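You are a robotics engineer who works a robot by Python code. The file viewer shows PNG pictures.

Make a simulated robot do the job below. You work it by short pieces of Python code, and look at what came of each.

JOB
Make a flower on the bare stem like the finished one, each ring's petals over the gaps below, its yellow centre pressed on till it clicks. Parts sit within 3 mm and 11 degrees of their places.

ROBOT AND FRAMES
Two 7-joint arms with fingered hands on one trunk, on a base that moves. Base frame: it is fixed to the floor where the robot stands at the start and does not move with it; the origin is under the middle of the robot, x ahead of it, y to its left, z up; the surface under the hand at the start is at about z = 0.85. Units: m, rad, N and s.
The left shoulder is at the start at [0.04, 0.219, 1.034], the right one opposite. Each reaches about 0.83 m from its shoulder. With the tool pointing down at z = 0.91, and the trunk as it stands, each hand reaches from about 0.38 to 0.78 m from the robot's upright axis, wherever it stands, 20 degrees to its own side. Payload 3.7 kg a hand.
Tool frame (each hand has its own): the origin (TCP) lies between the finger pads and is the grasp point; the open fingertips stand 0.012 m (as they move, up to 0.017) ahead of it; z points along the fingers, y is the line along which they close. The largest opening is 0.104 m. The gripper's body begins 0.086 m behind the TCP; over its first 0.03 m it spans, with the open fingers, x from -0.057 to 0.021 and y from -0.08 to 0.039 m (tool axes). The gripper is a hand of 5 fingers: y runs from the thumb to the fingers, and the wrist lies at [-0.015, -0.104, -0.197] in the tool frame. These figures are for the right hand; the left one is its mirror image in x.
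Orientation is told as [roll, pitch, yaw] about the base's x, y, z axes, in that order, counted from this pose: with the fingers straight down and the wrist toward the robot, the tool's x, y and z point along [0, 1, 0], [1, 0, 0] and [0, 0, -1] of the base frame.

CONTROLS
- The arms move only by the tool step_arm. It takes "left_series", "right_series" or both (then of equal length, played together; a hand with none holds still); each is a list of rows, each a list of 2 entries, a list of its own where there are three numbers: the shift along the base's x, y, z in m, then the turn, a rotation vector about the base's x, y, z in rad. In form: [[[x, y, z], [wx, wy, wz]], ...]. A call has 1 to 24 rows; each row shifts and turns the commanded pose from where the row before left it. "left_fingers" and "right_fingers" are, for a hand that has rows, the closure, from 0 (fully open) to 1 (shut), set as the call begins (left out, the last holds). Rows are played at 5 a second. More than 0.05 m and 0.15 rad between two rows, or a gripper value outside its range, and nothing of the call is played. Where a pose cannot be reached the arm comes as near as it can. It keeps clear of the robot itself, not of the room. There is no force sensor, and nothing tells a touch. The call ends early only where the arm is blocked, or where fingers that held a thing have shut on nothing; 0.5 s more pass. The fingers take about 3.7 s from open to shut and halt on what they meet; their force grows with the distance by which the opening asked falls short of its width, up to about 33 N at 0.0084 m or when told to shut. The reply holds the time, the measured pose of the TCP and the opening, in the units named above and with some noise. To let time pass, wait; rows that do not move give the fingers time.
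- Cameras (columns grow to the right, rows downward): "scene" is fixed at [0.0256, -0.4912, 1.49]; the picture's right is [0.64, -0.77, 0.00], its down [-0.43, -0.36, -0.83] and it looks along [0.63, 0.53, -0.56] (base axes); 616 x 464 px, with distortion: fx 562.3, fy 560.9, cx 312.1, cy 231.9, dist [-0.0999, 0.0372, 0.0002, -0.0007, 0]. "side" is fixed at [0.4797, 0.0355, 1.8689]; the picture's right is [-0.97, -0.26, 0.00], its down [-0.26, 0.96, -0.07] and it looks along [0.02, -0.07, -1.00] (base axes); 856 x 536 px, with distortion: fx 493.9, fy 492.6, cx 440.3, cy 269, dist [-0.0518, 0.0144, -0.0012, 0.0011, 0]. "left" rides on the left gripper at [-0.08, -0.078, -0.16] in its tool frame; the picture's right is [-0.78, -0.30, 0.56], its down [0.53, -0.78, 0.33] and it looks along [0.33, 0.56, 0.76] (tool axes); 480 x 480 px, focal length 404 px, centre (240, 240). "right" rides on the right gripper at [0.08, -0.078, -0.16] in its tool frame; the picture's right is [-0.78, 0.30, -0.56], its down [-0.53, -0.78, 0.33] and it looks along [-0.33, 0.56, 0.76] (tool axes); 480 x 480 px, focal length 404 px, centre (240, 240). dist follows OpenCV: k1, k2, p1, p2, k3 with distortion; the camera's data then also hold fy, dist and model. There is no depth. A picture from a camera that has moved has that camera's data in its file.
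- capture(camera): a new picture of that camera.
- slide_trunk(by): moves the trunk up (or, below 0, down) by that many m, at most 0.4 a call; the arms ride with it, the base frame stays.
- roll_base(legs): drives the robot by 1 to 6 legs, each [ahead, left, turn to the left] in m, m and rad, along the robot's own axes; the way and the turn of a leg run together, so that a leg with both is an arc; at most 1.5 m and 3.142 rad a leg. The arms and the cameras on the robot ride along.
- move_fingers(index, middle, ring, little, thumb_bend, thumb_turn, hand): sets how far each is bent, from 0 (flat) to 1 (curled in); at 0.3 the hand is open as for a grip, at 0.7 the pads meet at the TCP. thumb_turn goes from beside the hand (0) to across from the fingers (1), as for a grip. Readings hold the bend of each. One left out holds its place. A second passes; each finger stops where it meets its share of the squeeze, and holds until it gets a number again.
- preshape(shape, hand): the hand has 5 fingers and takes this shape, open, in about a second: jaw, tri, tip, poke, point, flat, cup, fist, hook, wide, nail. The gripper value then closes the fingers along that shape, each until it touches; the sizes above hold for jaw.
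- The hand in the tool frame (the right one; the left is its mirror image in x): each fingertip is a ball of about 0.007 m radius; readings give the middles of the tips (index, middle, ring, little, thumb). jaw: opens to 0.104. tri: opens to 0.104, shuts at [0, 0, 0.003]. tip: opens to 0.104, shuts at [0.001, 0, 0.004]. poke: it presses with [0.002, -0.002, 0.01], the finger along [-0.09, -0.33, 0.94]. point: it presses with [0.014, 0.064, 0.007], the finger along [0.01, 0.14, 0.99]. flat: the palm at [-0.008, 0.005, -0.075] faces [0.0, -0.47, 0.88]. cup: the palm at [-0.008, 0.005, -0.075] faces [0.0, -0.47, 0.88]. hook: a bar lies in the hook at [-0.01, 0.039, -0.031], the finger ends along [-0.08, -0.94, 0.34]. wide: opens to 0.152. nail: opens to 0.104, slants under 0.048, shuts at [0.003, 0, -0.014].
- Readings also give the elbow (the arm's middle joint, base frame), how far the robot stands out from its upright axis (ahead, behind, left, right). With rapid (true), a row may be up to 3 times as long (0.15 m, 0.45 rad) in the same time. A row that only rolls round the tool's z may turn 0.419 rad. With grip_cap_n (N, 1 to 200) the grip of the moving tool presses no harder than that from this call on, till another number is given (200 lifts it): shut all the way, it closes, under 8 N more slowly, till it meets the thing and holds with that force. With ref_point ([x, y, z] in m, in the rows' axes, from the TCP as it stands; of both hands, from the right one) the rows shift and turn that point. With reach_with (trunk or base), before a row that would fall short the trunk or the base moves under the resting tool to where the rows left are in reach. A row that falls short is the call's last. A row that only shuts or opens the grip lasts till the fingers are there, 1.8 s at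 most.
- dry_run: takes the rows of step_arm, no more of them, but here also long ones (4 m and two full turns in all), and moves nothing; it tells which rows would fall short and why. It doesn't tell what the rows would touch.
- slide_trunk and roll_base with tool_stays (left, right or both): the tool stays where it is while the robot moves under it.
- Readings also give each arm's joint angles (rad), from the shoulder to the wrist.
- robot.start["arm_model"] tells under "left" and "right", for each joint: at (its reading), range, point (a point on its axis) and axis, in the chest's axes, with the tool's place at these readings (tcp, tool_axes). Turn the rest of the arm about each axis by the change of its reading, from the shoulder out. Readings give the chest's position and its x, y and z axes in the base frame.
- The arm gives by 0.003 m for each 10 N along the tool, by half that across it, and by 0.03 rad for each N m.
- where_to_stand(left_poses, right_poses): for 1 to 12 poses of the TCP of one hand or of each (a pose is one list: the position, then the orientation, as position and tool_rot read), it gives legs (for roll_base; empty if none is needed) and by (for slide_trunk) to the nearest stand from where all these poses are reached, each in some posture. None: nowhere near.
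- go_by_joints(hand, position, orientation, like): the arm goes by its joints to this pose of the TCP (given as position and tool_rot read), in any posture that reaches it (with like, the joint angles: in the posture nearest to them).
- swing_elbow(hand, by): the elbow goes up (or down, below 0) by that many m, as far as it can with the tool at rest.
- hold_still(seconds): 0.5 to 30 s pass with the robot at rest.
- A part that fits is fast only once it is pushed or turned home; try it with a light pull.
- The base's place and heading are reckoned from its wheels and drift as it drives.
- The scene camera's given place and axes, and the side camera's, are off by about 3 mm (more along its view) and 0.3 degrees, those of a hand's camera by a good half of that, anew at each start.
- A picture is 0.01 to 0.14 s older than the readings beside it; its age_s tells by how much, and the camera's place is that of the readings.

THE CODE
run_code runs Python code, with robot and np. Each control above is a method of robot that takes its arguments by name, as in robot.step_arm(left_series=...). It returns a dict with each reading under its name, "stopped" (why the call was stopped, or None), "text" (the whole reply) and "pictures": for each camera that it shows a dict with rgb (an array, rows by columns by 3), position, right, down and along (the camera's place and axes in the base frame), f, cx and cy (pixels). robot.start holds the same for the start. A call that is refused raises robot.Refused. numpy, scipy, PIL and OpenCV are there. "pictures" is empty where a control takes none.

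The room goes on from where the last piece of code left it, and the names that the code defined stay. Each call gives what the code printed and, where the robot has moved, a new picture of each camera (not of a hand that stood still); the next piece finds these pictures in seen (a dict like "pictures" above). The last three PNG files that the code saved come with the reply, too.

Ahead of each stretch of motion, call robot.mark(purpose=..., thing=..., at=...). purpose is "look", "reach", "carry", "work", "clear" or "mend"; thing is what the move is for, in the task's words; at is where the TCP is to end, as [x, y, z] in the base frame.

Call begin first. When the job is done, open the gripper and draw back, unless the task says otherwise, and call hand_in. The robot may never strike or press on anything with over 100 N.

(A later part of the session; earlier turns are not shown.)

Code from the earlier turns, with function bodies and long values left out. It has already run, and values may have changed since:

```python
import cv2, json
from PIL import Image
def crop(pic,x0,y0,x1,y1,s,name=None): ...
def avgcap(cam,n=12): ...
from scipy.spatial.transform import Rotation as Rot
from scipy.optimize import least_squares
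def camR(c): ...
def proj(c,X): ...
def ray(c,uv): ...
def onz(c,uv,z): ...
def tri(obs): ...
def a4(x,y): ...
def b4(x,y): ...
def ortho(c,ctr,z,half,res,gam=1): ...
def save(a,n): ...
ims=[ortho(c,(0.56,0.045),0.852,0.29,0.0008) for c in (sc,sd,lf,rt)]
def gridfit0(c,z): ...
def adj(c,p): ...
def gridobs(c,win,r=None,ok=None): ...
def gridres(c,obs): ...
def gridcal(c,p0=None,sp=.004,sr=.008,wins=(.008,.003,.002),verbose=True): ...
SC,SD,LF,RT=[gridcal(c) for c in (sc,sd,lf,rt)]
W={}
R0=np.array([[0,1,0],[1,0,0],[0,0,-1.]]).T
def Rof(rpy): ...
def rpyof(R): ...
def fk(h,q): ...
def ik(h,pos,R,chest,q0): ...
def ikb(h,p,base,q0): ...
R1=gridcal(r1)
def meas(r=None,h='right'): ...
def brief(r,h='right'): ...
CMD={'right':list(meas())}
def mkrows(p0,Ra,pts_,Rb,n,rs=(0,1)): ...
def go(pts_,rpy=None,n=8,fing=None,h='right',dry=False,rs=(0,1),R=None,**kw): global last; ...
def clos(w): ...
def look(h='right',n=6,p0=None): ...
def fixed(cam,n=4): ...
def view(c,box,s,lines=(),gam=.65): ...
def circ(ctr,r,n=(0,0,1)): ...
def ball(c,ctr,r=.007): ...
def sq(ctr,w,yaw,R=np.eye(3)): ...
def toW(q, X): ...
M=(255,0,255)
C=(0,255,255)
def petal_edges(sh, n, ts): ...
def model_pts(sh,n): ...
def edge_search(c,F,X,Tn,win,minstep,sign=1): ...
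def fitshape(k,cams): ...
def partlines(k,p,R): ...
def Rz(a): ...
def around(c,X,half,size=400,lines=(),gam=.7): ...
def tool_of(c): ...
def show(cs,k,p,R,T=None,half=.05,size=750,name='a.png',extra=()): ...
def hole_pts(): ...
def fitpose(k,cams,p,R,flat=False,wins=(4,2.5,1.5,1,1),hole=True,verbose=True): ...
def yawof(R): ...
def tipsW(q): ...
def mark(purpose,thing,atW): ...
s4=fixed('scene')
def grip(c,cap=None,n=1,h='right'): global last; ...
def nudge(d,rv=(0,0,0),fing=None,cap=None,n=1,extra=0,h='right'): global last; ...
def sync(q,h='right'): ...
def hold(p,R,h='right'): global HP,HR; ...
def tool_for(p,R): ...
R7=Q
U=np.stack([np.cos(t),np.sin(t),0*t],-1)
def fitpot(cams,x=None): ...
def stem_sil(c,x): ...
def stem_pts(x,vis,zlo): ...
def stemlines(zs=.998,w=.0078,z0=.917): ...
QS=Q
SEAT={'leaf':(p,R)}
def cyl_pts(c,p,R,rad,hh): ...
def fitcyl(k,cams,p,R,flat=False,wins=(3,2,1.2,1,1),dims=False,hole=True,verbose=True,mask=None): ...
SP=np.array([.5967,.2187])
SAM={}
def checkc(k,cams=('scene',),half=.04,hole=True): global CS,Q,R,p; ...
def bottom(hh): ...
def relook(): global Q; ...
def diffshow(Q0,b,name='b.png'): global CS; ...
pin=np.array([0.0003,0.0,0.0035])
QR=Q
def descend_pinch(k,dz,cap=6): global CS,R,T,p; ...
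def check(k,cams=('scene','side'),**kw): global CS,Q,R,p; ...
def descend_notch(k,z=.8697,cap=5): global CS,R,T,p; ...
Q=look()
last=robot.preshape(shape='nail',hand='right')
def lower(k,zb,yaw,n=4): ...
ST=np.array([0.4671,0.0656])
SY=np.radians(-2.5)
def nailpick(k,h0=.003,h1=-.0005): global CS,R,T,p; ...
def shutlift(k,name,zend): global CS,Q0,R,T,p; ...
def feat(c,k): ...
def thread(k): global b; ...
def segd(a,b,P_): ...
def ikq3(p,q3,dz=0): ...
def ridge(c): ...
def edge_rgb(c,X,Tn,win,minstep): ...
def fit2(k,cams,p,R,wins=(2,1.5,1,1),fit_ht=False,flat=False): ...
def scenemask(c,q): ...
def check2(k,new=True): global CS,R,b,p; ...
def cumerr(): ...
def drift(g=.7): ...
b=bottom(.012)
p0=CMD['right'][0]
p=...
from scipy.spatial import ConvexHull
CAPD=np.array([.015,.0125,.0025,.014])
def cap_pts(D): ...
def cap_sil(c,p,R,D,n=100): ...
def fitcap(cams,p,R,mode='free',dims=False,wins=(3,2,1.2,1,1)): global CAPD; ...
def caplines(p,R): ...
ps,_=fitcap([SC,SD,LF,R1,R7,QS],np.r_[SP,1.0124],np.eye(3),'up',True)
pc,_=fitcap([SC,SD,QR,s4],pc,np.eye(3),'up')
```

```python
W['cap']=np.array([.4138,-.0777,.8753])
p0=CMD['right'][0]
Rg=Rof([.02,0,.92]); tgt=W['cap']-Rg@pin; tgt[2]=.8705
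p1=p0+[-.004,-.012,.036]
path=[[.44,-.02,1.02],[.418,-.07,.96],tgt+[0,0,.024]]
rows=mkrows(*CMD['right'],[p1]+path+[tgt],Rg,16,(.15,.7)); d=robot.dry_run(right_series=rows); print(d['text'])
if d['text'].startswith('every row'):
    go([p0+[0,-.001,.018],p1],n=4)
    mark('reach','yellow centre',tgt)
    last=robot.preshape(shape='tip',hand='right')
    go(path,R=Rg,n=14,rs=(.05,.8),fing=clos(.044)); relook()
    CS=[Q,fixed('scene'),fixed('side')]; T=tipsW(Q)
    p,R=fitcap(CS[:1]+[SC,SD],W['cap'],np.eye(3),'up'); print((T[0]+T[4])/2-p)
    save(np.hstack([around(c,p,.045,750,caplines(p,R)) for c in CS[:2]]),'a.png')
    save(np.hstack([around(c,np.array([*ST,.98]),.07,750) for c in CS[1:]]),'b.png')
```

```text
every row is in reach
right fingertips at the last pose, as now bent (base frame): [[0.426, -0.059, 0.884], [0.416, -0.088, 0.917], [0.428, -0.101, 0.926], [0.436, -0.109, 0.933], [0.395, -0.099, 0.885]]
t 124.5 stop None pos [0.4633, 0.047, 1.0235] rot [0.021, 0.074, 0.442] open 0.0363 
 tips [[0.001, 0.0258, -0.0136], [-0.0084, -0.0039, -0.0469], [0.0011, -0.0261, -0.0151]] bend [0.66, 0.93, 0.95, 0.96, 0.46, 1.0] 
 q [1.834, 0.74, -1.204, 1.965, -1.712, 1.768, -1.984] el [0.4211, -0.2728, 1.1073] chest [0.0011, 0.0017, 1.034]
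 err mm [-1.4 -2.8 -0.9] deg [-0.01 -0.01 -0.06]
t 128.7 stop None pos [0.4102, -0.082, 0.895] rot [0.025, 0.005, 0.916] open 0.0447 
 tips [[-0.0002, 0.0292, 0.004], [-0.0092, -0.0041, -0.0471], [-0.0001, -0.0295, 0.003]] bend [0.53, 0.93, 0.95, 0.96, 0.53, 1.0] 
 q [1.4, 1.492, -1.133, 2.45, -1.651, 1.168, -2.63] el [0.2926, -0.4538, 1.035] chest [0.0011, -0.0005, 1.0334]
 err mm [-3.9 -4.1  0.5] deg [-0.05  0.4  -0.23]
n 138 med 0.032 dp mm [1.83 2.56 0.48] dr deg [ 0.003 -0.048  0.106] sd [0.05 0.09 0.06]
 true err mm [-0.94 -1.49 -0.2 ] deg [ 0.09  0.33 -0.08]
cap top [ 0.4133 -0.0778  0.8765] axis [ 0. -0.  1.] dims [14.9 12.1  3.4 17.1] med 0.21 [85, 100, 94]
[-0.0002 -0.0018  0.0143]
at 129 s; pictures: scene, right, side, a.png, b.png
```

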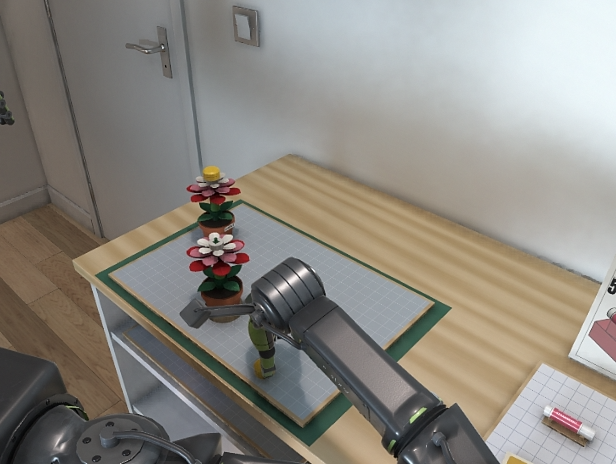

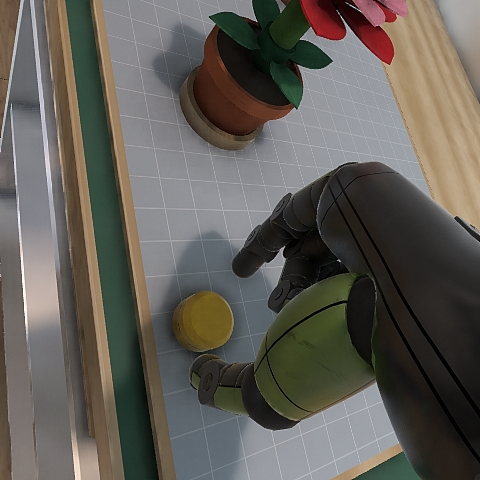

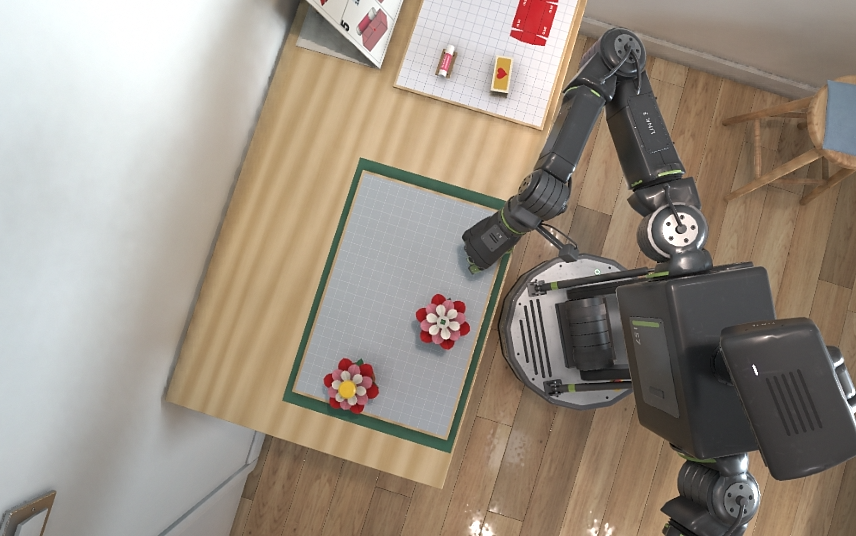

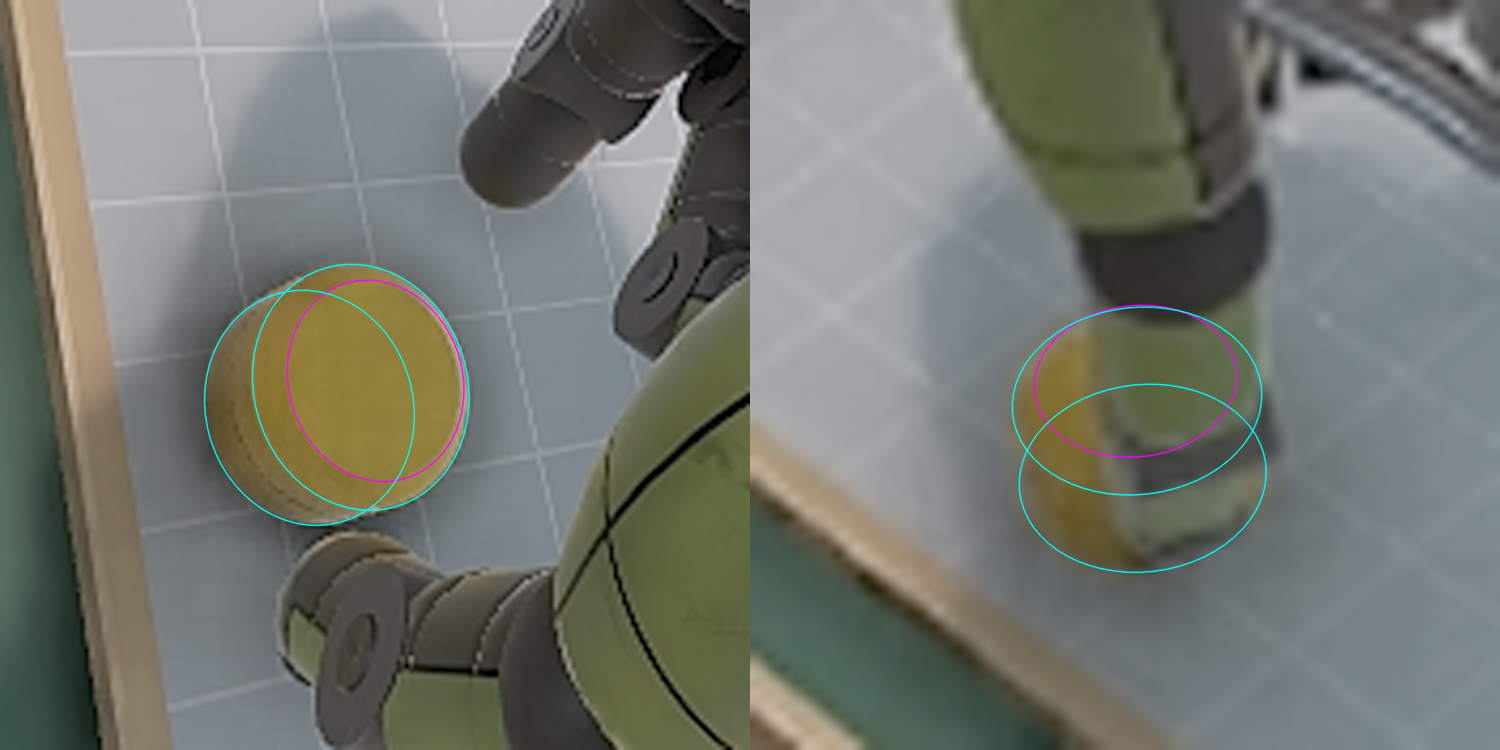

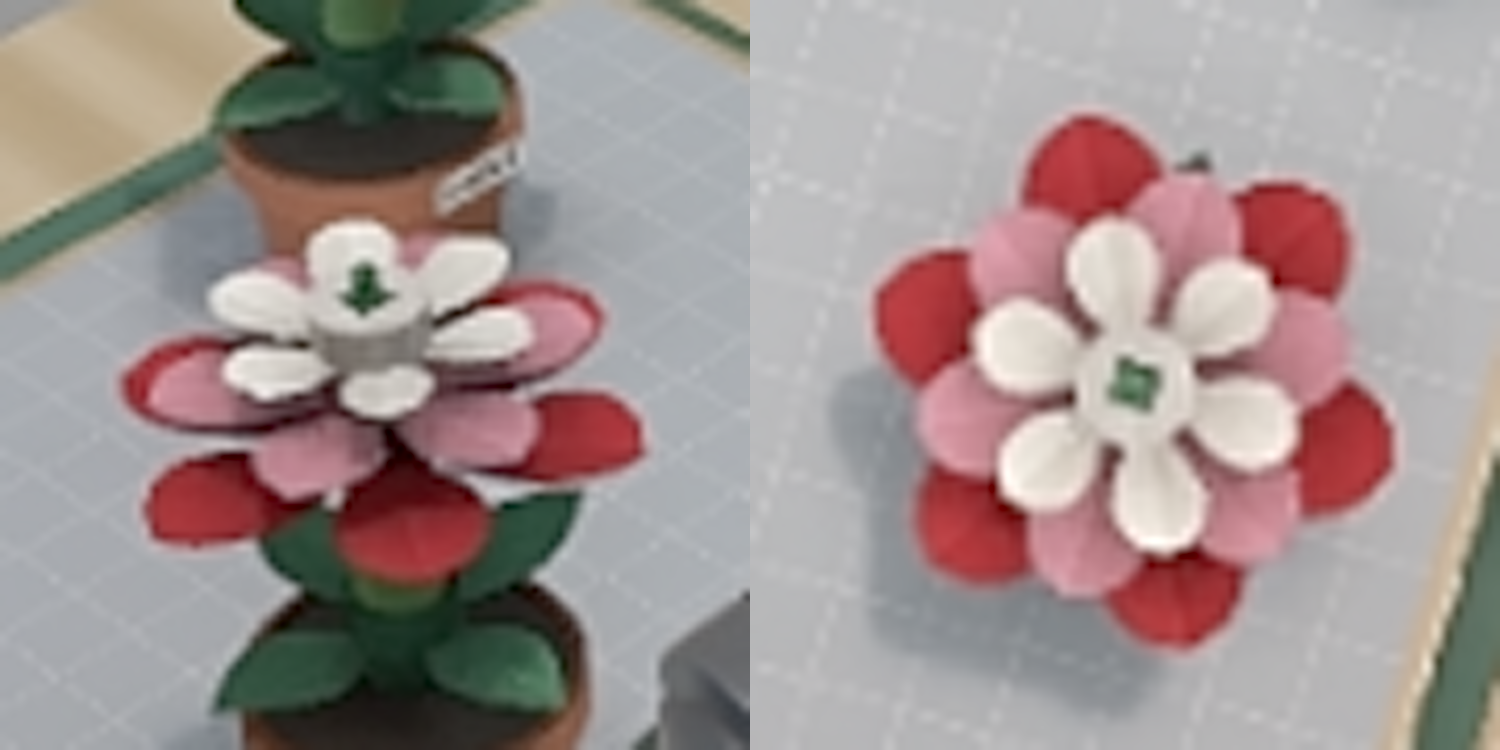

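```python
QC=Q; CSW=CS[1:]
for k in ('leaf','red','pink','white'): SEAT[k]=fitpose(k,CSW+([Q] if k=='leaf' else []),*SEAT[k],hole=False,wins=(2,1.5,1,1))
p,R=fitcap([Q,Q,SC,SD,QR],p,np.eye(3),'up',True); ps,_=fitcap([SC,SD,LF,R1,R7,QS],SAM['cap'],np.eye(3),'up')
W['cap']=p
Rg=CMD['right'][1]; tgt=p-Rg@pin; tgt[2]=.8706
d=drift(.5)
go([[tgt[0]-d[0],tgt[1]-d[1],tgt[2]+.012],tgt-d],n=5); relook()
p1,_=fitcap([Q],p,np.eye(3),'mat'); e=CMD['right'][0]-tgt; print('e',e*1e3)
if np.linalg.norm(p1-p)<.001 and np.linalg.norm(e)<.0028:
    nudge(-e*.8 if np.linalg.norm(e)>.0006 else np.zeros(3),fing=1,cap=7.5,extra=5); relook(); CS=[Q,fixed('scene')]
    p,R=fitcap(CS,p,np.eye(3)); hold(p,R); print((tipsW(Q)[[0,4]]-p)*1e3)
    save(np.hstack([around(c,p,.035,750,caplines(p,R)) for c in CS[:2]]),'a.png')
```

```text
leaf at [0.4675 0.0653 0.9315] rpy deg [ 0.49 -0.31 -3.4 ] axis [-0.0053 -0.0085  0.9999] med 0.31 [178, 52, 210]
red at [0.4672 0.0656 0.9768] rpy deg [ 0.23 -0.44 -3.54] axis [-0.0076 -0.004   1.    ] med 0.16 [323, 199]
pink at [0.4669 0.0655 0.9878] rpy deg [ 1.18 -0.54 86.97] axis [-0.0095 -0.0205  0.9997] med 0.12 [303, 216]
white at [0.4668 0.0652 0.9987] rpy deg [ 0.3  -0.43 -3.96] axis [-0.0075 -0.0052  1.    ] med 0.08 [421, 432]
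cap top [ 0.4137 -0.0776  0.8744] axis [0. 0. 1.] dims [15.3 12.5  2.9 15. ] med 0.19 [90, 90, 100, 95, 42]
cap top [0.5962 0.2193 1.0151] axis [-0. -0.  1.] dims [15.3 12.5  2.9 15. ] med 0.33 [91, 97, 96, 93, 82, 91]
t 130.1 stop None pos [0.412, -0.0801, 0.8711] rot [0.025, 0.005, 0.916] open 0.0447 
 tips [[-0.0002, 0.0292, 0.004], [-0.0092, -0.0041, -0.0471], [-0.0001, -0.0295, 0.003]] bend [0.53, 0.93, 0.95, 0.96, 0.53, 1.0] 
 q [1.339, 1.499, -1.175, 2.461, -1.737, 1.105, -2.62] el [0.2889, -0.455, 1.0319] chest [0.0011, -0.0005, 1.0334]
 err mm [-2.  -0.9  0.5] deg [-0.14  0.07 -0.15]
n 156 med 0.037 dp mm [1.31 2.97 0.37] dr deg [-0.06   0.049  0.037] sd [0.05 0.07 0.08]
 true err mm [0.49 1.17 0.63] deg [-0.01  0.   -0.  ]
cap top [ 0.4136 -0.0774  0.8744] axis [ 0. -0.  1.] dims [15.3 12.5  2.9 15. ] med 0.17 [79]
e [ 0.5    -0.217   0.5886]
t 132.5 stop None pos [0.4123, -0.0809, 0.8704] rot [0.025, 0.003, 0.916] open 0.0262 
 tips [[-0.0007, 0.0204, 0.0046], [-0.0078, -0.0026, -0.0582], [-0.0002, -0.0203, 0.0016]] bend [0.59, 1.0, 1.0, 1.0, 0.6, 1.0] 
 q [1.337, 1.501, -1.175, 2.464, -1.738, 1.103, -2.618] el [0.2921, -0.4575, 1.0338] chest [0.001, -0.0004, 1.0334]
n 155 med 0.034 dp mm [2.07 1.17 0.41] dr deg [0.004 0.033 0.018] sd [0.05 0.08 0.08]
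 true err mm [-0.64 -0.41  0.18] deg [ 0.03 -0.03 -0.01]
cap top [ 0.4146 -0.0767  0.8749] axis [0.0375 0.04   0.9985] dims [15.3 12.5  2.9 15. ] med 0.18 [78, 34]
 in hand [ 0.14  1.92 -3.98] [ -3.1    0.93 -52.67]
[[ 11.7062  14.2902  -8.6302]
 [-13.3411 -17.7861  -5.5503]]
at 133 s; pictures: scene, right, side, a.png
```

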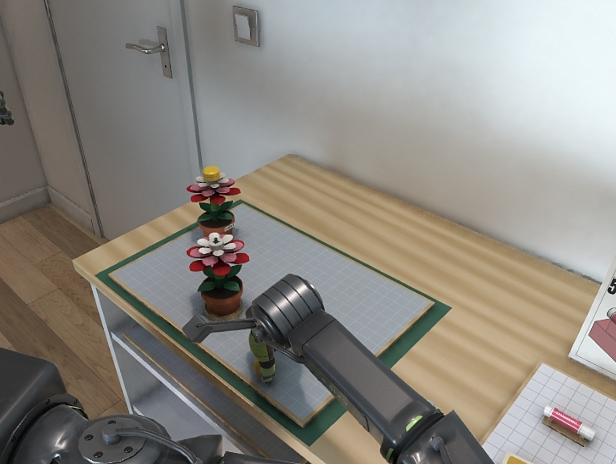

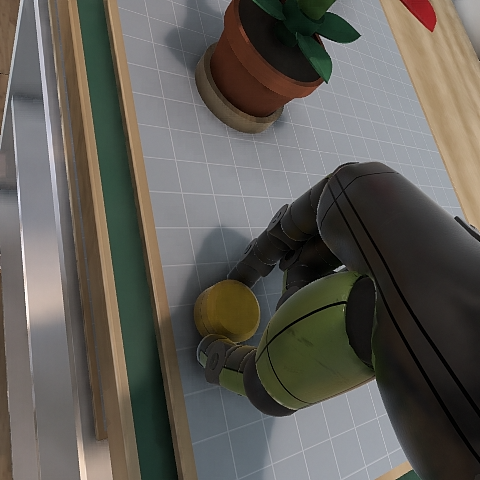

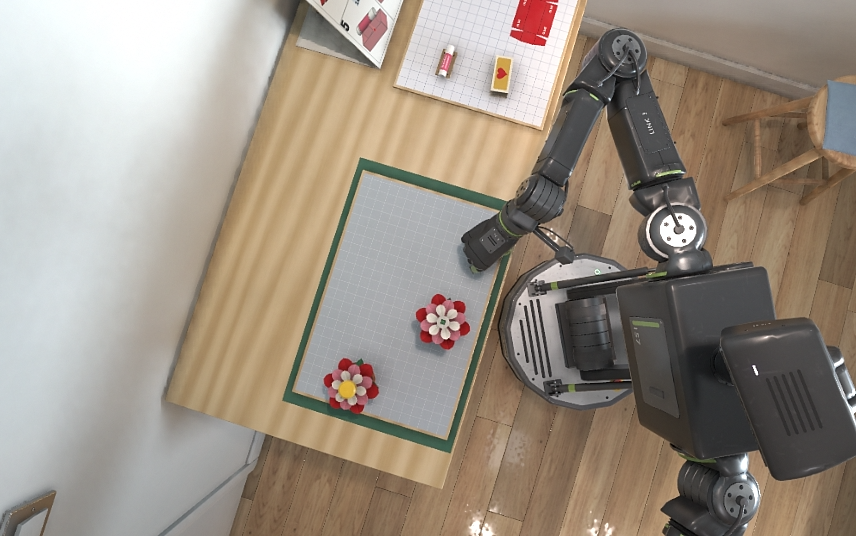

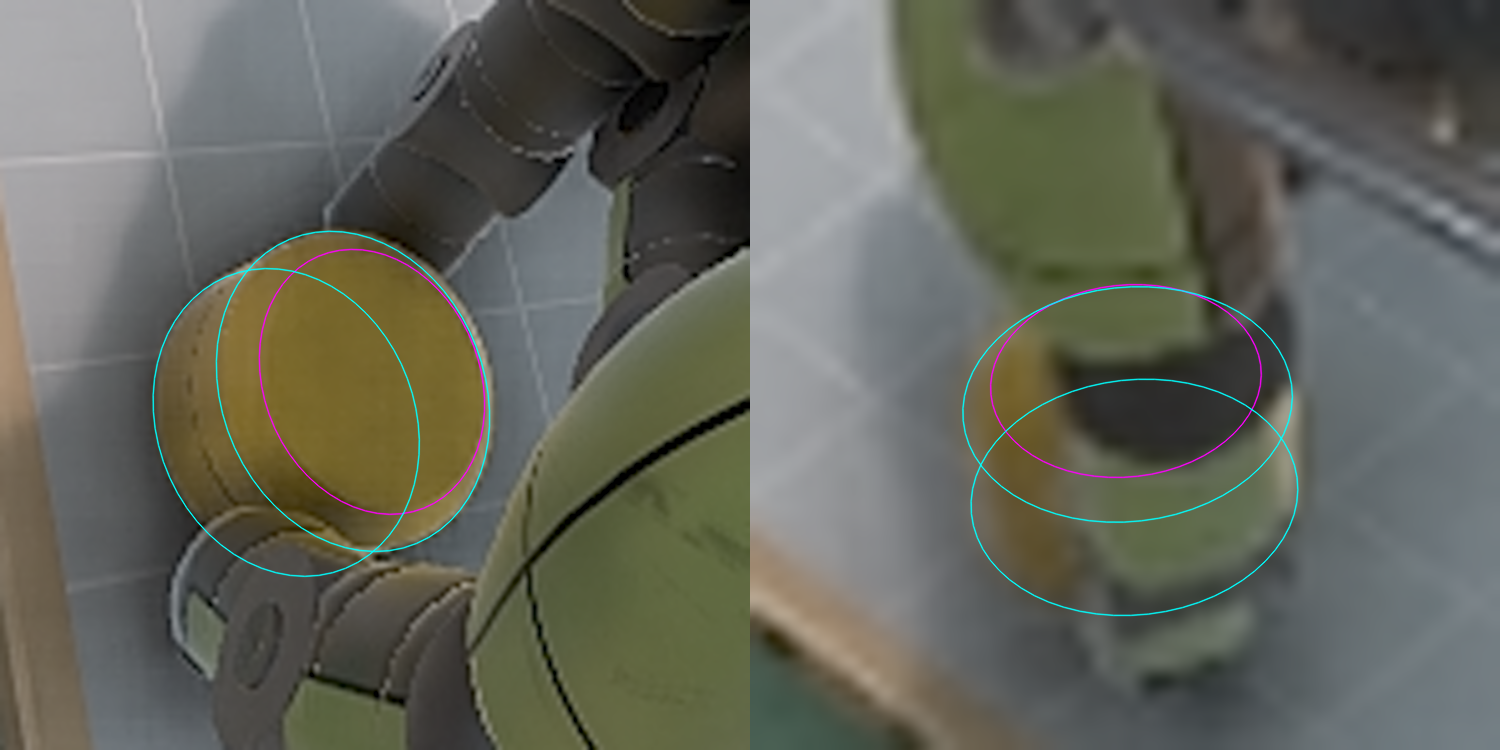

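```python
import inspect
CAPD=np.array([0.0149,0.0121,0.0034,0.0171])
relook()
sc=fixed('scene'); sd=fixed('side')
p0=np.array([0.4140,-0.0772,0.8752])
for cams,nm in [([Q],'Q'),([Q,sc],'Q+sc'),([Q,sc,sd],'all')]:
    for mode in ['up','free']:
        try:
            print(nm,mode); pc,Rc=fitcap(cams,p0,np.eye(3),mode=mode)
        except Exception as e: print(e)
pc,Rc=fitcap([Q,sc],p0,np.eye(3),mode='up')
im=np.hstack([around(c,pc,0.04,500,caplines(pc,Rc)) for c in (Q,sc,sd)])
im2=np.hstack([around(c,pc,0.04,500) for c in (Q,sc,sd)])
save(np.vstack([im,im2]),'a.png')
```

```text
n 155 med 0.031 dp mm [2.07 1.16 0.41] dr deg [0.005 0.033 0.018] sd [0.05 0.08 0.08]
 true err mm [-0. -0. -0.] deg [ 0. -0.  0.]
Q up
cap top [ 0.4156 -0.0766  0.8737] axis [ 0. -0.  1.] dims [14.9 12.1  3.4 17.1] med 0.27 [80]
Q free
cap top [ 0.4154 -0.077   0.8762] axis [0.1342 0.0243 0.9907] dims [14.9 12.1  3.4 17.1] med 0.13 [76]
Q+sc up
cap top [ 0.4155 -0.0766  0.8739] axis [0. 0. 1.] dims [14.9 12.1  3.4 17.1] med 0.29 [80, 32]
Q+sc free
cap top [ 0.4154 -0.0769  0.8762] axis [0.1315 0.0266 0.991 ] dims [14.9 12.1  3.4 17.1] med 0.18 [76, 34]
all up
cap top [ 0.4155 -0.0766  0.8739] axis [0. 0. 1.] dims [14.9 12.1  3.4 17.1] med 0.29 [80, 32, 0]
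all free
cap top [ 0.4154 -0.0769  0.8762] axis [0.1315 0.0266 0.991 ] dims [14.9 12.1  3.4 17.1] med 0.18 [76, 34, 0]
cap top [ 0.4155 -0.0766  0.8739] axis [0. 0. 1.] dims [14.9 12.1  3.4 17.1] med 0.29 [80, 32]
at 133 s; pictures: a.png
```

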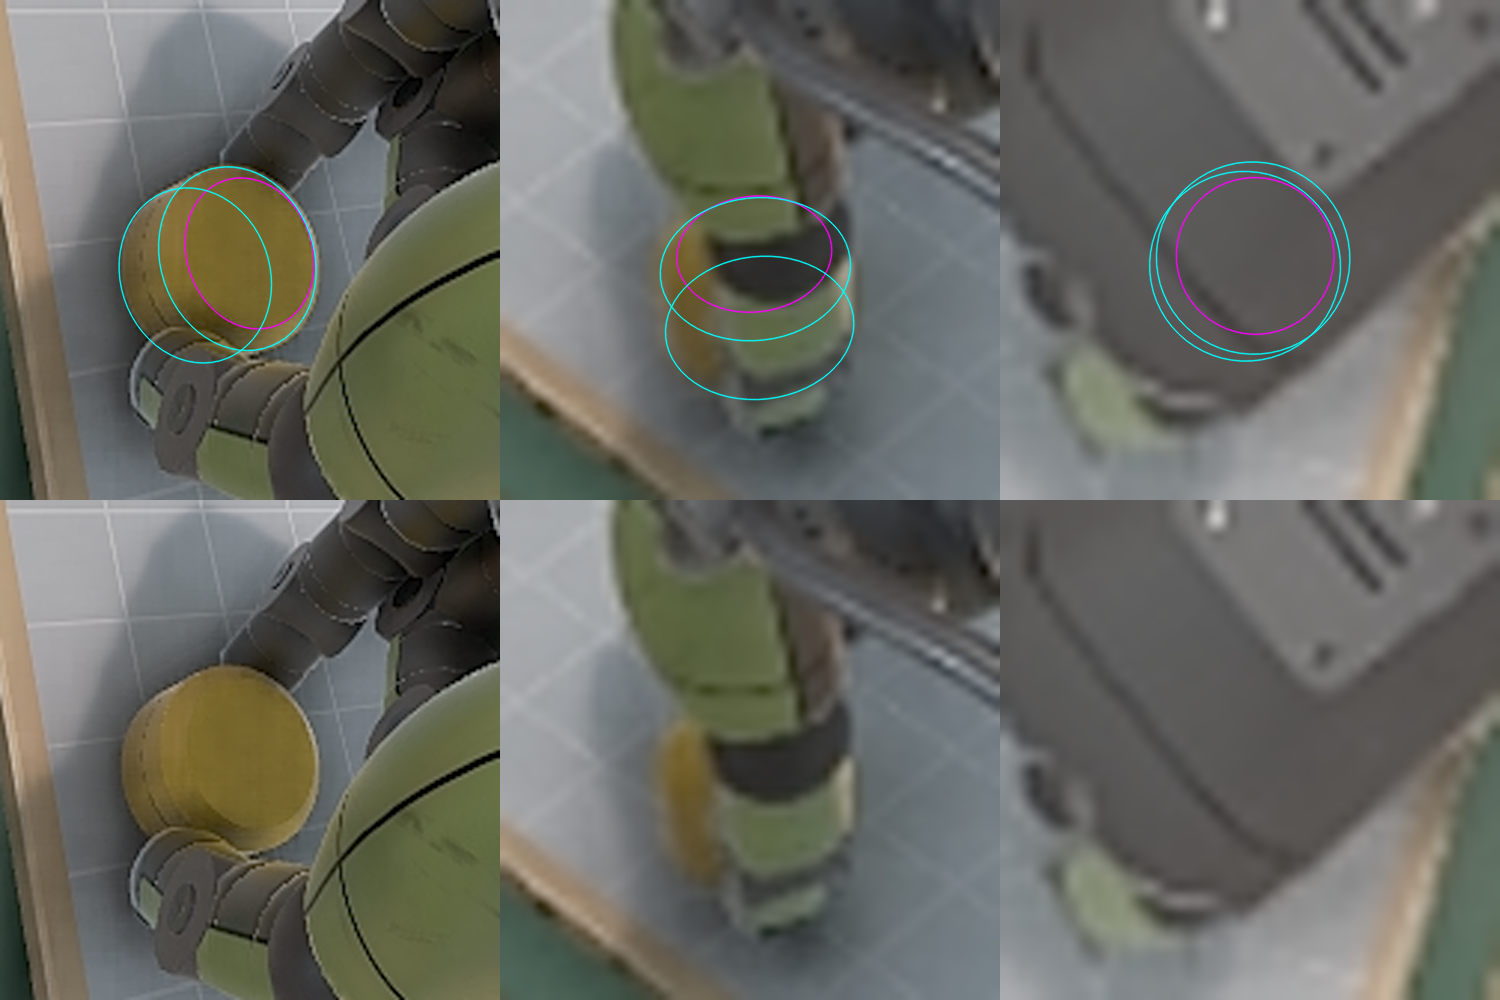

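```python
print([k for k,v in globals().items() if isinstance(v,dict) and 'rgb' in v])
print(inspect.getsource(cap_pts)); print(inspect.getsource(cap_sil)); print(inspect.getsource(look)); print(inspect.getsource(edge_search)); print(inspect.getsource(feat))
print(QC['position'],Q['position'])
def enh(im):
    g=im.astype(float); lo,hi=np.percentile(g,[2,98]); return np.clip((g-lo)/(hi-lo)*255,0,255).astype(np.uint8)
im=np.hstack([enh(around(c,np.array([0.4145,-0.077,0.868]),0.025,750)) for c in (QC,Q)])
save(im,'a.png')
```

```text
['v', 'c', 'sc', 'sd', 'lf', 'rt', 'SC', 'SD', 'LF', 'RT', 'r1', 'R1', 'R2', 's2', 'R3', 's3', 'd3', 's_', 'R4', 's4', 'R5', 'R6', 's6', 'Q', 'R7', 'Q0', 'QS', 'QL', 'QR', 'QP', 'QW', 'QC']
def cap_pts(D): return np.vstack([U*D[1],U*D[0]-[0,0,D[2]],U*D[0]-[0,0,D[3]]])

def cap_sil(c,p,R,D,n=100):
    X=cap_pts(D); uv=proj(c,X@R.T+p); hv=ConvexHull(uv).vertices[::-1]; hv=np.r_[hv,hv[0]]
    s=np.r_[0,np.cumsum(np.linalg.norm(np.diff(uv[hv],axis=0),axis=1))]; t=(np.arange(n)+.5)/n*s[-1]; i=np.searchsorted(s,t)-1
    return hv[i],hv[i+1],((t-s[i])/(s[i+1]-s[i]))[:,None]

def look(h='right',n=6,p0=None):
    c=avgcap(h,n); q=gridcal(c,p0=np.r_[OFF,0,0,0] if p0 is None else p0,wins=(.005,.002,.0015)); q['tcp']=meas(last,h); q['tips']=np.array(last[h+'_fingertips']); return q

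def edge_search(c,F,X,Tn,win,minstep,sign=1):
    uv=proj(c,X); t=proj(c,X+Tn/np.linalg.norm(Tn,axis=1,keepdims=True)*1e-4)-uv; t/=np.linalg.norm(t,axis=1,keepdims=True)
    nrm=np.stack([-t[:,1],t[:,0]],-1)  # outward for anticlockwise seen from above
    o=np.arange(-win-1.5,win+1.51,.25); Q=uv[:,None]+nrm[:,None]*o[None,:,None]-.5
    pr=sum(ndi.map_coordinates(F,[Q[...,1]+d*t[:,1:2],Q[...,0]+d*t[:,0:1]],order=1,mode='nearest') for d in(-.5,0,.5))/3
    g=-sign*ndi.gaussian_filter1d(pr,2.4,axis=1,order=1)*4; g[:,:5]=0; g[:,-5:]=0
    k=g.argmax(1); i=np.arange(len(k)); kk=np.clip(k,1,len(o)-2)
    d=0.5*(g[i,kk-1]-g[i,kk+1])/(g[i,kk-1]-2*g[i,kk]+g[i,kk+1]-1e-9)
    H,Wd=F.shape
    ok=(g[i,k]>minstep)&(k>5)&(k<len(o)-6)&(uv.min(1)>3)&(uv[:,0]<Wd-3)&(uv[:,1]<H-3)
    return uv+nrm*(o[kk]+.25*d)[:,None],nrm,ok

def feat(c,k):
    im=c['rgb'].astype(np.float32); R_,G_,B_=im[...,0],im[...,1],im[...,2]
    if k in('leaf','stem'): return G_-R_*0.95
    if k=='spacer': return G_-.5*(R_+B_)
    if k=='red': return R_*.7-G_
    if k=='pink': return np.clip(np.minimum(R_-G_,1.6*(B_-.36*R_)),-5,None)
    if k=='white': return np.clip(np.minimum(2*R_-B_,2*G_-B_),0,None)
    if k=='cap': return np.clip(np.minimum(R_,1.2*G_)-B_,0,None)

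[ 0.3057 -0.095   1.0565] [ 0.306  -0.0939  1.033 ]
at 133 s; pictures: a.png
```

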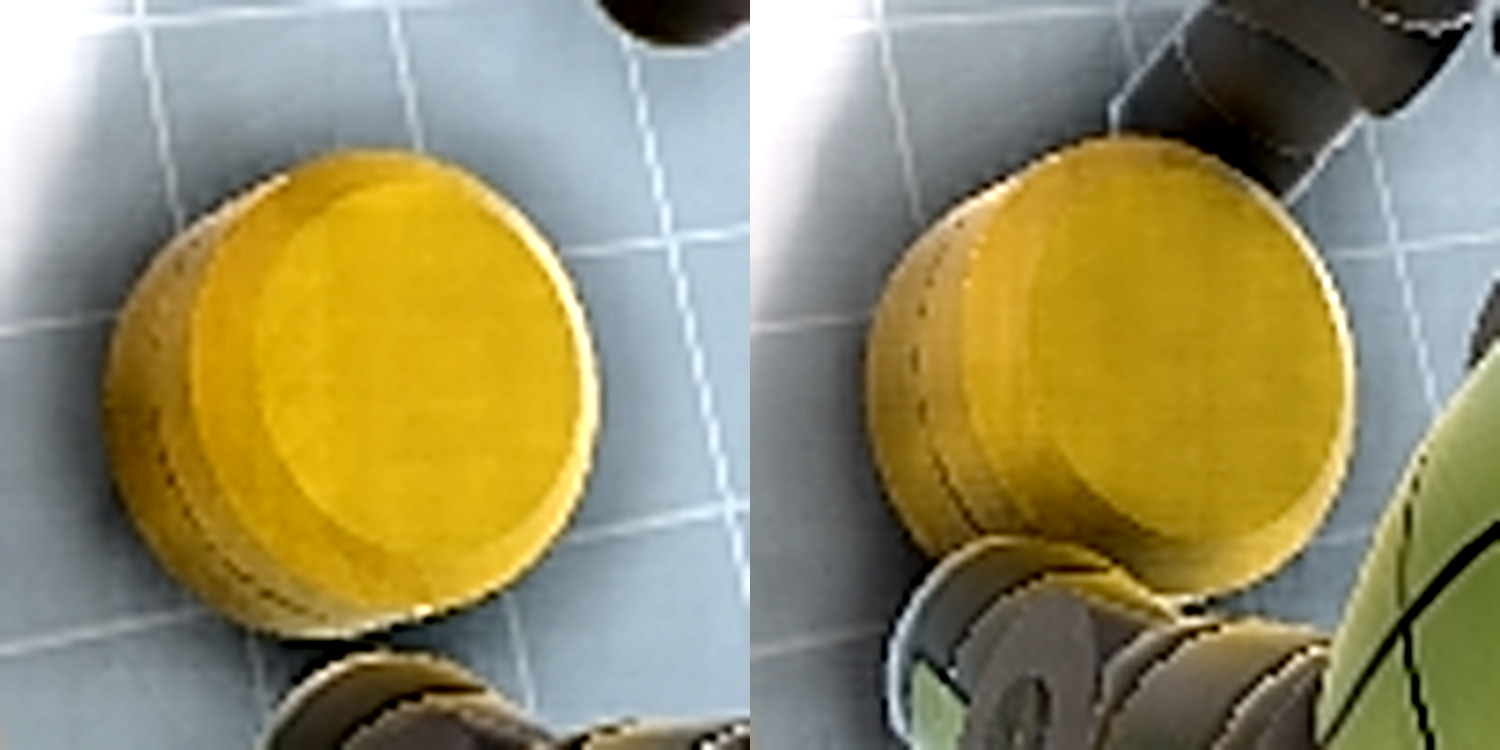

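```python
def crop(c,X,h=50,z=9):
    uv=proj(c,X); u,v=uv.astype(int); im=c['rgb'][v-h:v+h,u-h:u+h].astype(np.float32)
    g=im[...,0]*.5+im[...,1]*.5
    g=cv2.resize(g,None,fx=z,fy=z,interpolation=cv2.INTER_CUBIC)
    hp=g-cv2.GaussianBlur(g,(0,0),z*3)
    return np.clip(128+hp*14,0,255).astype(np.uint8),(u-h,v-h)
a,oa=crop(QC,np.array([0.4145,-0.077,0.868]),42,9); b,ob=crop(Q,np.array([0.4145,-0.077,0.868]),42,9)
print(oa,ob,QC['rgb'].dtype)
save(np.dstack([np.hstack([a,b])]*3),'a.png')
ims=[around(c,np.array([0.4140,-0.0772,0.867]),0.025,500) for c in (SC,LF,R1)]+[around(c,np.array([*SP,1.008]),0.025,500) for c in (SC,LF,R1)]
save(np.vstack([np.hstack(ims[:3]),np.hstack(ims[3:])]),'b.png')
```

```text
(np.int64(164), np.int64(277)) (np.int64(187), np.int64(270)) float32
Traceback (most recent call last):
  File "code88", line 10, in <module>
    ims=[around(c,np.array([0.4140,-0.0772,0.867]),0.025,500) for c in (SC,LF,R1)]+[around(c,np.array([*SP,1.008]),0.025,500) for c in (SC,LF,R1)]
         ~~~~~~^^^^^^^^^^^^^^^^^^^^^^^^^^^^^^^^^^^^^^^^^^^^^^
  File "code16", line 55, in around
    im=view(q,(u-h,v-h,u+h,v+h),size/(2*h),lines,gam); return cv2.resize(im,(size,size))
  File "code15", line 5, in view
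    x0,y0,x1,y1=box; im=np.clip(crop(c,x0,y0,x1,y1,s),0,255); im=np.ascontiguousarray((255*(im/255)**gam).astype(np.uint8))
                                ~~~~^^^^^^^^^^^^^^^^^
TypeError: crop() takes from 2 to 4 positional arguments but 6 were given
at 133 s; pictures: a.png
```

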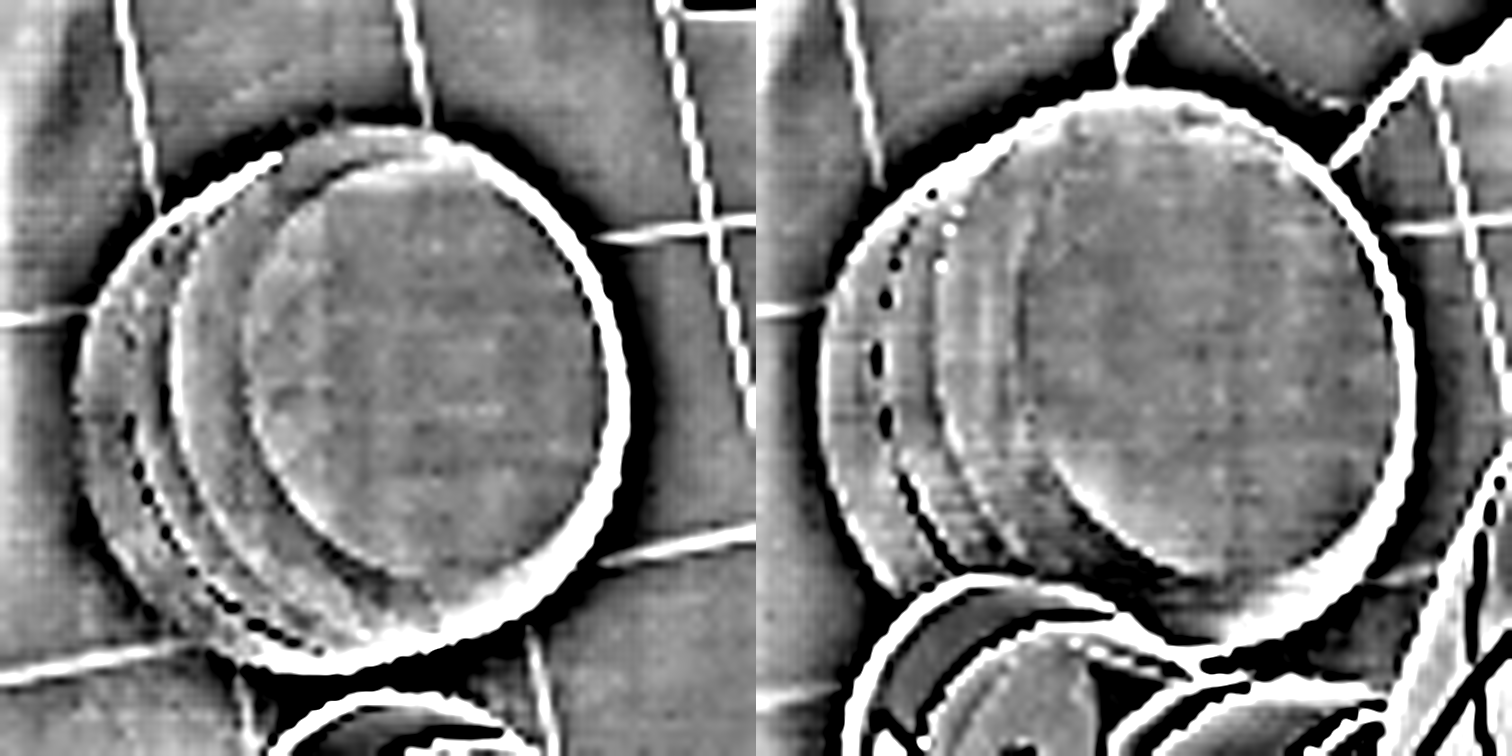

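```python
def crop(pic,x0,y0,x1,y1,s,name=None):
    a=pic['rgb'] if isinstance(pic,dict) else pic
    c=cv2.resize(np.ascontiguousarray(a[y0:y1,x0:x1]),None,fx=s,fy=s,interpolation=cv2.INTER_CUBIC)
    if name: Image.fromarray(np.clip(c,0,255).astype(np.uint8)).save(name)
    return c
ims=[around(c,np.array([0.4140,-0.0772,0.867]),0.025,500) for c in (SC,LF,R1)]+[around(c,np.array([*SP,1.008]),0.025,500) for c in (SC,LF,R1)]
save(np.vstack([np.hstack(ims[:3]),np.hstack(ims[3:])]),'b.png')
for nm in ['RT','R1','R2','R3','R4','R5','R6','R7','QS','QL','QR','QP','QW','QC']:
    c=globals()[nm]; print(nm,c['position'],proj(c,np.array([0.4140,-0.0772,0.867])).round(),proj(c,np.array([*SP,1.008])).round())
```

```text
Traceback (most recent call last):
  File "code90", line 6, in <module>
    ims=[around(c,np.array([0.4140,-0.0772,0.867]),0.025,500) for c in (SC,LF,R1)]+[around(c,np.array([*SP,1.008]),0.025,500) for c in (SC,LF,R1)]
         ~~~~~~^^^^^^^^^^^^^^^^^^^^^^^^^^^^^^^^^^^^^^^^^^^^^^
  File "code16", line 55, in around
    im=view(q,(u-h,v-h,u+h,v+h),size/(2*h),lines,gam); return cv2.resize(im,(size,size))
  File "code15", line 5, in view
    x0,y0,x1,y1=box; im=np.clip(crop(c,x0,y0,x1,y1,s),0,255); im=np.ascontiguousarray((255*(im/255)**gam).astype(np.uint8))
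                                ~~~~^^^^^^^^^^^^^^^^^
  File "code90", line 3, in crop
    c=cv2.resize(np.ascontiguousarray(a[y0:y1,x0:x1]),None,fx=s,fy=s,interpolation=cv2.INTER_CUBIC)
cv2.error: OpenCV(4.12.0) /io/opencv/modules/imgproc/src/resize.cpp:4208: error: (-215:Assertion failed) !ssize.empty() in function 'resize'
at 133 s; pictures: none, as the robot has not moved
```

```python
ims=[];ims2=[]
for nm in ['SC','SD','LF','RT','R1','R2','R3','R4','R5','R6','R7','QS','QL','QR','QP','QW','QC']:
    c=globals()[nm]; H_,W_=c['rgb'].shape[:2]
    for X,L in ((np.array([0.4140,-0.0772,0.867]),ims),(np.array([*SP,1.008]),ims2)):
        uv=proj(c,X)
        if (X-c['position'])@c['along']>0 and 0<uv[0]<W_ and 0<uv[1]<H_:
            im=around(c,X,0.025,300); cv2.putText(im,nm,(5,20),0,.7,(255,0,0),2); L.append(im)
L=ims+ims2
while len(L)%5: L.append(np.zeros_like(L[0]))
save(np.vstack([np.hstack(L[i:i+5]) for i in range(0,len(L),5)]),'b.png')
```

```text
at 133 s; pictures: b.png
```

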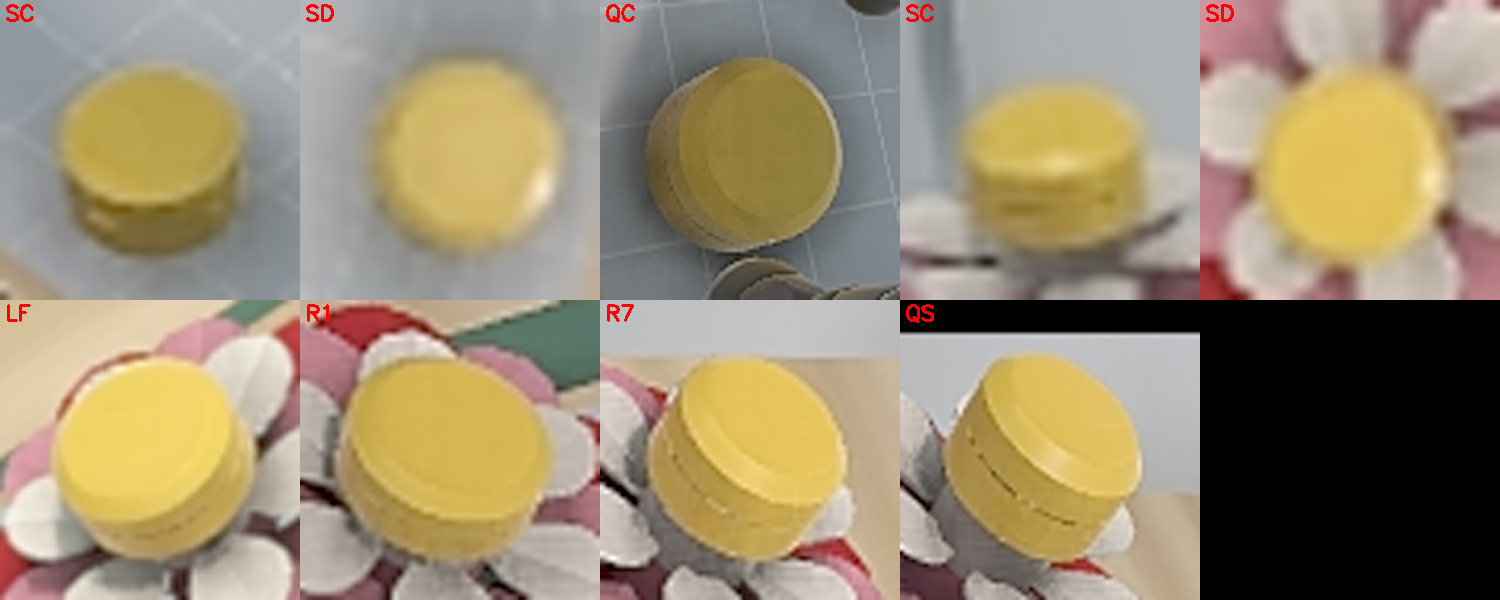

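```python
def zp(L,o,dx=0): return (np.array(L,float)-[dx,0]+.5)/9+np.array(o)
IE={'QC':{0:zp([(250,340),(248,380),(255,430),(280,485),(320,535),(365,565),(420,580),(500,568),(548,535),(430,158),(380,165),(330,185),(290,220),(262,280)],oa),
 1:zp([(168,340),(168,400),(180,460),(205,520),(245,572),(290,610),(180,280),(200,240)],oa),
 2:zp([(158,257),(130,425),(138,470),(147,497),(160,525),(192,572),(230,606),(257,625),(283,636),(175,230)],oa)},
 'Q':{0:zp([(1027,290),(1027,350),(1048,455),(1085,510),(1135,555),(1190,575),(1240,580),(1300,560),(1350,510)],ob,756),
 1:zp([(935,270),(935,350),(942,420),(965,485),(1000,540),(945,225)],ob,756),
 2:zp([(932,194),(905,238),(895,264),(885,298),(877,358),(886,420),(893,450),(908,488),(925,522),(948,555)],ob,756)}}
def prof_pts(P): return np.vstack([U*r-[0,0,z] for r,z in P])
def prof_sil(c,p,R,P,n=100):
    X=prof_pts(P); uv=proj(c,X@R.T+p); hv=ConvexHull(uv).vertices[::-1]; hv=np.r_[hv,hv[0]]
    s=np.r_[0,np.cumsum(np.linalg.norm(np.diff(uv[hv],axis=0),axis=1))]; t=(np.arange(n)+.5)/n*s[-1]; i=np.searchsorted(s,t)-1
    return hv[i],hv[i+1],((t-s[i])/(s[i+1]-s[i]))[:,None]
TH=np.linspace(0,2*np.pi,361); UF=np.c_[np.cos(TH),np.sin(TH),0*TH]
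def dcirc(c,p,R,r,z,pts):
    uv=proj(c,(UF*r-[0,0,z])@R.T+p); d=np.linalg.norm(pts[:,None]-uv[None,:-1],axis=2).argmin(1); t=uv[d+1]-uv[d]; t/=np.linalg.norm(t,axis=1,keepdims=True); e=pts-uv[d]; return e[:,0]*t[:,1]-e[:,1]*t[:,0]
QG=Q
P0=np.array([[.0121,0],[.0149,.0034],[.0149,.0095],[.0145,.016]])
def unpack(x):
    P=P0+np.array([[x[0],0],[x[1],x[2]],[x[3],x[4]],[x[5],x[6]]])
    return P,{'mat':(np.array([0.414,-0.0772,0.8752])+x[7:10],np.eye(3)),'sam':(np.array([0.5964,0.2193,1.0159])+x[10:13],np.eye(3)),'hand':(np.array([0.415,-0.077,0.8752])+x[13:16],Rot.from_rotvec([x[16],x[17],0]).as_matrix())}
views=[(QC,'mat'),(SC,'mat'),(SD,'mat'),(QS,'sam'),(R7,'sam'),(R1,'sam'),(LF,'sam'),(SC,'sam'),(QG,'hand')]
Fs=[feat(c,'cap')/(c['rgb'][...,0]+25)*100 for c,_ in views]
x=np.zeros(18); pri=np.r_[[.002]*7,[.005]*9,.2,.2]
def XS2(x,k,a,b_,w):
    P,ps=unpack(x); pp,RR=ps[k]; X=prof_pts(P)@RR.T+pp; return X[a]*(1-w)+X[b_]*w,X[b_]-X[a]
for win in (3,2,1.2,1,1):
    obs=[]
    for (c,k),F in zip(views,Fs):
        P,ps=unpack(x); sl=prof_sil(c,*ps[k],P); s_=c['f']/np.linalg.norm(ps[k][0]-c['position'])*1e-3
        e,nr,ok=edge_search(c,F,*XS2(x,k,*sl),max(1,win*min(s_,1.5)),8); obs.append((c,k,sl,e,nr,ok))
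    def res(x):
        P,ps=unpack(x)
        r=[((proj(c,XS2(x,k,*sl)[0])-e)*nr).sum(1)[ok] for c,k,sl,e,nr,ok in obs]
        for nm,c,k in(('QC',QC,'mat'),('Q',QG,'hand')):
            for i,pts in IE[nm].items(): r.append(dcirc(c,*ps[k],*P[i],pts))
        return r
    s=least_squares(lambda x:np.r_[np.concatenate(res(x))/(.25*win),x/pri],x,loss='soft_l1',x_scale=np.minimum(pri,.05)); x=s.x
PROF,ps=unpack(x); print((PROF*1e3).round(2)); 
for k in ps: print(k,ps[k][0],ps[k][1][:,2])
print([np.median(abs(r)).round(2) for r in res(x)])
pl=lambda p,R:[((UF*r-[0,0,z])@R.T+p,C if i else M) for i,(r,z) in enumerate(PROF)]
save(np.hstack([around(c,ps[k][0]-[0,0,.007],0.025,500,pl(*ps[k])) for c,k in ((QC,'mat'),(QG,'hand'),(QS,'sam'))]),'a.png')
```

```text
[[11.94  0.  ]
 [15.11  3.64]
 [14.71  9.44]
 [14.59 17.3 ]]
mat [ 0.4134 -0.0777  0.8757] [0. 0. 1.]
sam [0.5961 0.2191 1.0161] [0. 0. 1.]
hand [ 0.4145 -0.0769  0.8761] [ 0.0417 -0.0007  0.9991]
[np.float64(0.29), np.float64(0.23), np.float64(0.26), np.float64(0.11), np.float64(0.25), np.float64(0.19), np.float64(0.24), np.float64(0.1), np.float64(0.43), np.float64(0.24), np.float64(0.28), np.float64(0.13), np.float64(0.65), np.float64(0.15), np.float64(0.06)]
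at 133 s; pictures: a.png
```

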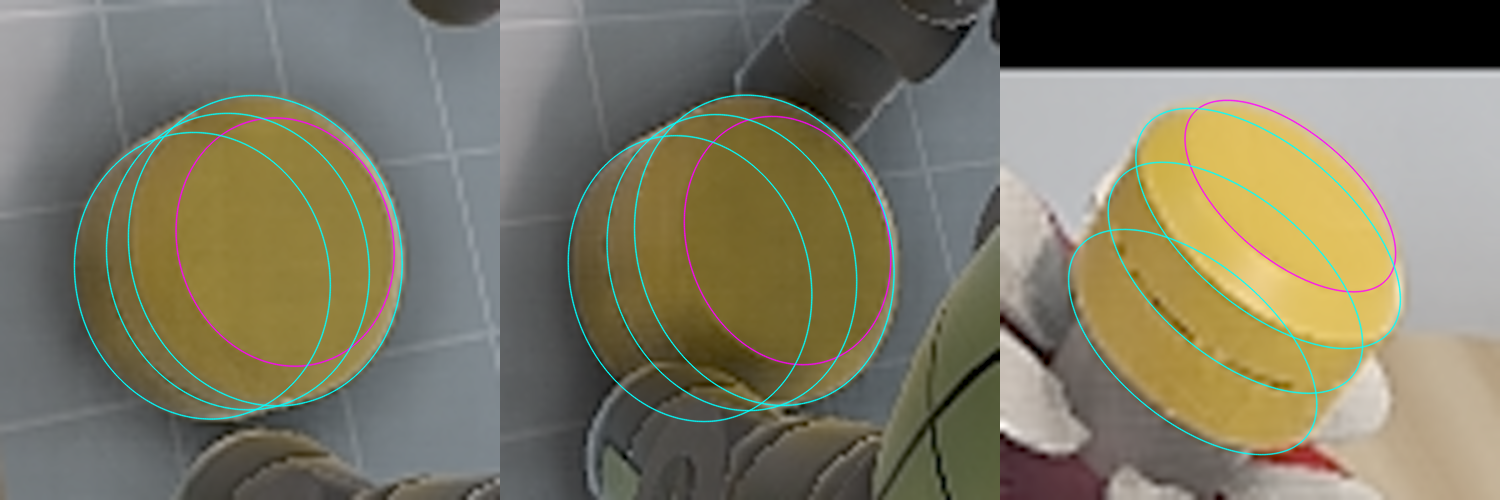

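```python
hold(*ps['hand'])
HC=0.0175
pt,Rt=tool_for([*ST,1.0095+HC],np.eye(3))
print(pt,Rot.from_matrix(Rt@R0.T).as_euler('xyz'))
p0=CMD['right'][0]
way=[p0+[0.001,0.002,0.06],np.array([0.424,-0.052,1.015]),np.array([0.452,0.025,1.045]),pt+[-0.001,-0.003,0.014],pt]
go(way,R=Rt,n=18,dry=True)
rows=mkrows(p0,CMD['right'][1],way,Rt,18,(0,1)); P_=p0+np.cumsum([r[0] for r in rows],0); print(np.c_[P_,np.linalg.norm(P_[:,:2]-ST,axis=1)])
```

```text
 in hand [ 0.18  1.73 -5.17] [ -0.77   1.18 -52.63]
[0.4663 0.0642 1.0218] [-0.0082 -0.0231  0.9186]
every row is in reach
right fingertips at the last pose, as now bent (base frame): [[0.477, 0.079, 1.017], [0.468, 0.055, 1.079], [0.48, 0.042, 1.085], [0.489, 0.035, 1.091], [0.453, 0.047, 1.017]] 0.023469866064183793 0.003176506097686741
[[ 0.4135 -0.0782  0.8769  0.1535]
 [ 0.4136 -0.0781  0.8866  0.1534]
 [ 0.4137 -0.0778  0.8993  0.153 ]
 [ 0.4141 -0.0771  0.9146  0.1523]
 [ 0.4145 -0.0762  0.9319  0.1513]
 [ 0.4155 -0.0738  0.9522  0.1487]
 [ 0.4174 -0.069   0.9749  0.1435]
 [ 0.4201 -0.062   0.9966  0.136 ]
 [ 0.4234 -0.0534  1.0132  0.1268]
 [ 0.4281 -0.041   1.0243  0.1135]
 [ 0.435  -0.0221  1.0341  0.0934]
 [ 0.4425 -0.0011  1.0412  0.071 ]
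 [ 0.4496  0.0185  1.0447  0.0503]
 [ 0.456   0.0358  1.0442  0.0318]
 [ 0.462   0.0521  1.0408  0.0144]
 [ 0.4652  0.0608  1.0363  0.0052]
 [ 0.4661  0.0635  1.0288  0.0024]
 [ 0.4663  0.0642  1.0218  0.0016]]
at 133 s; pictures: scene, side
```

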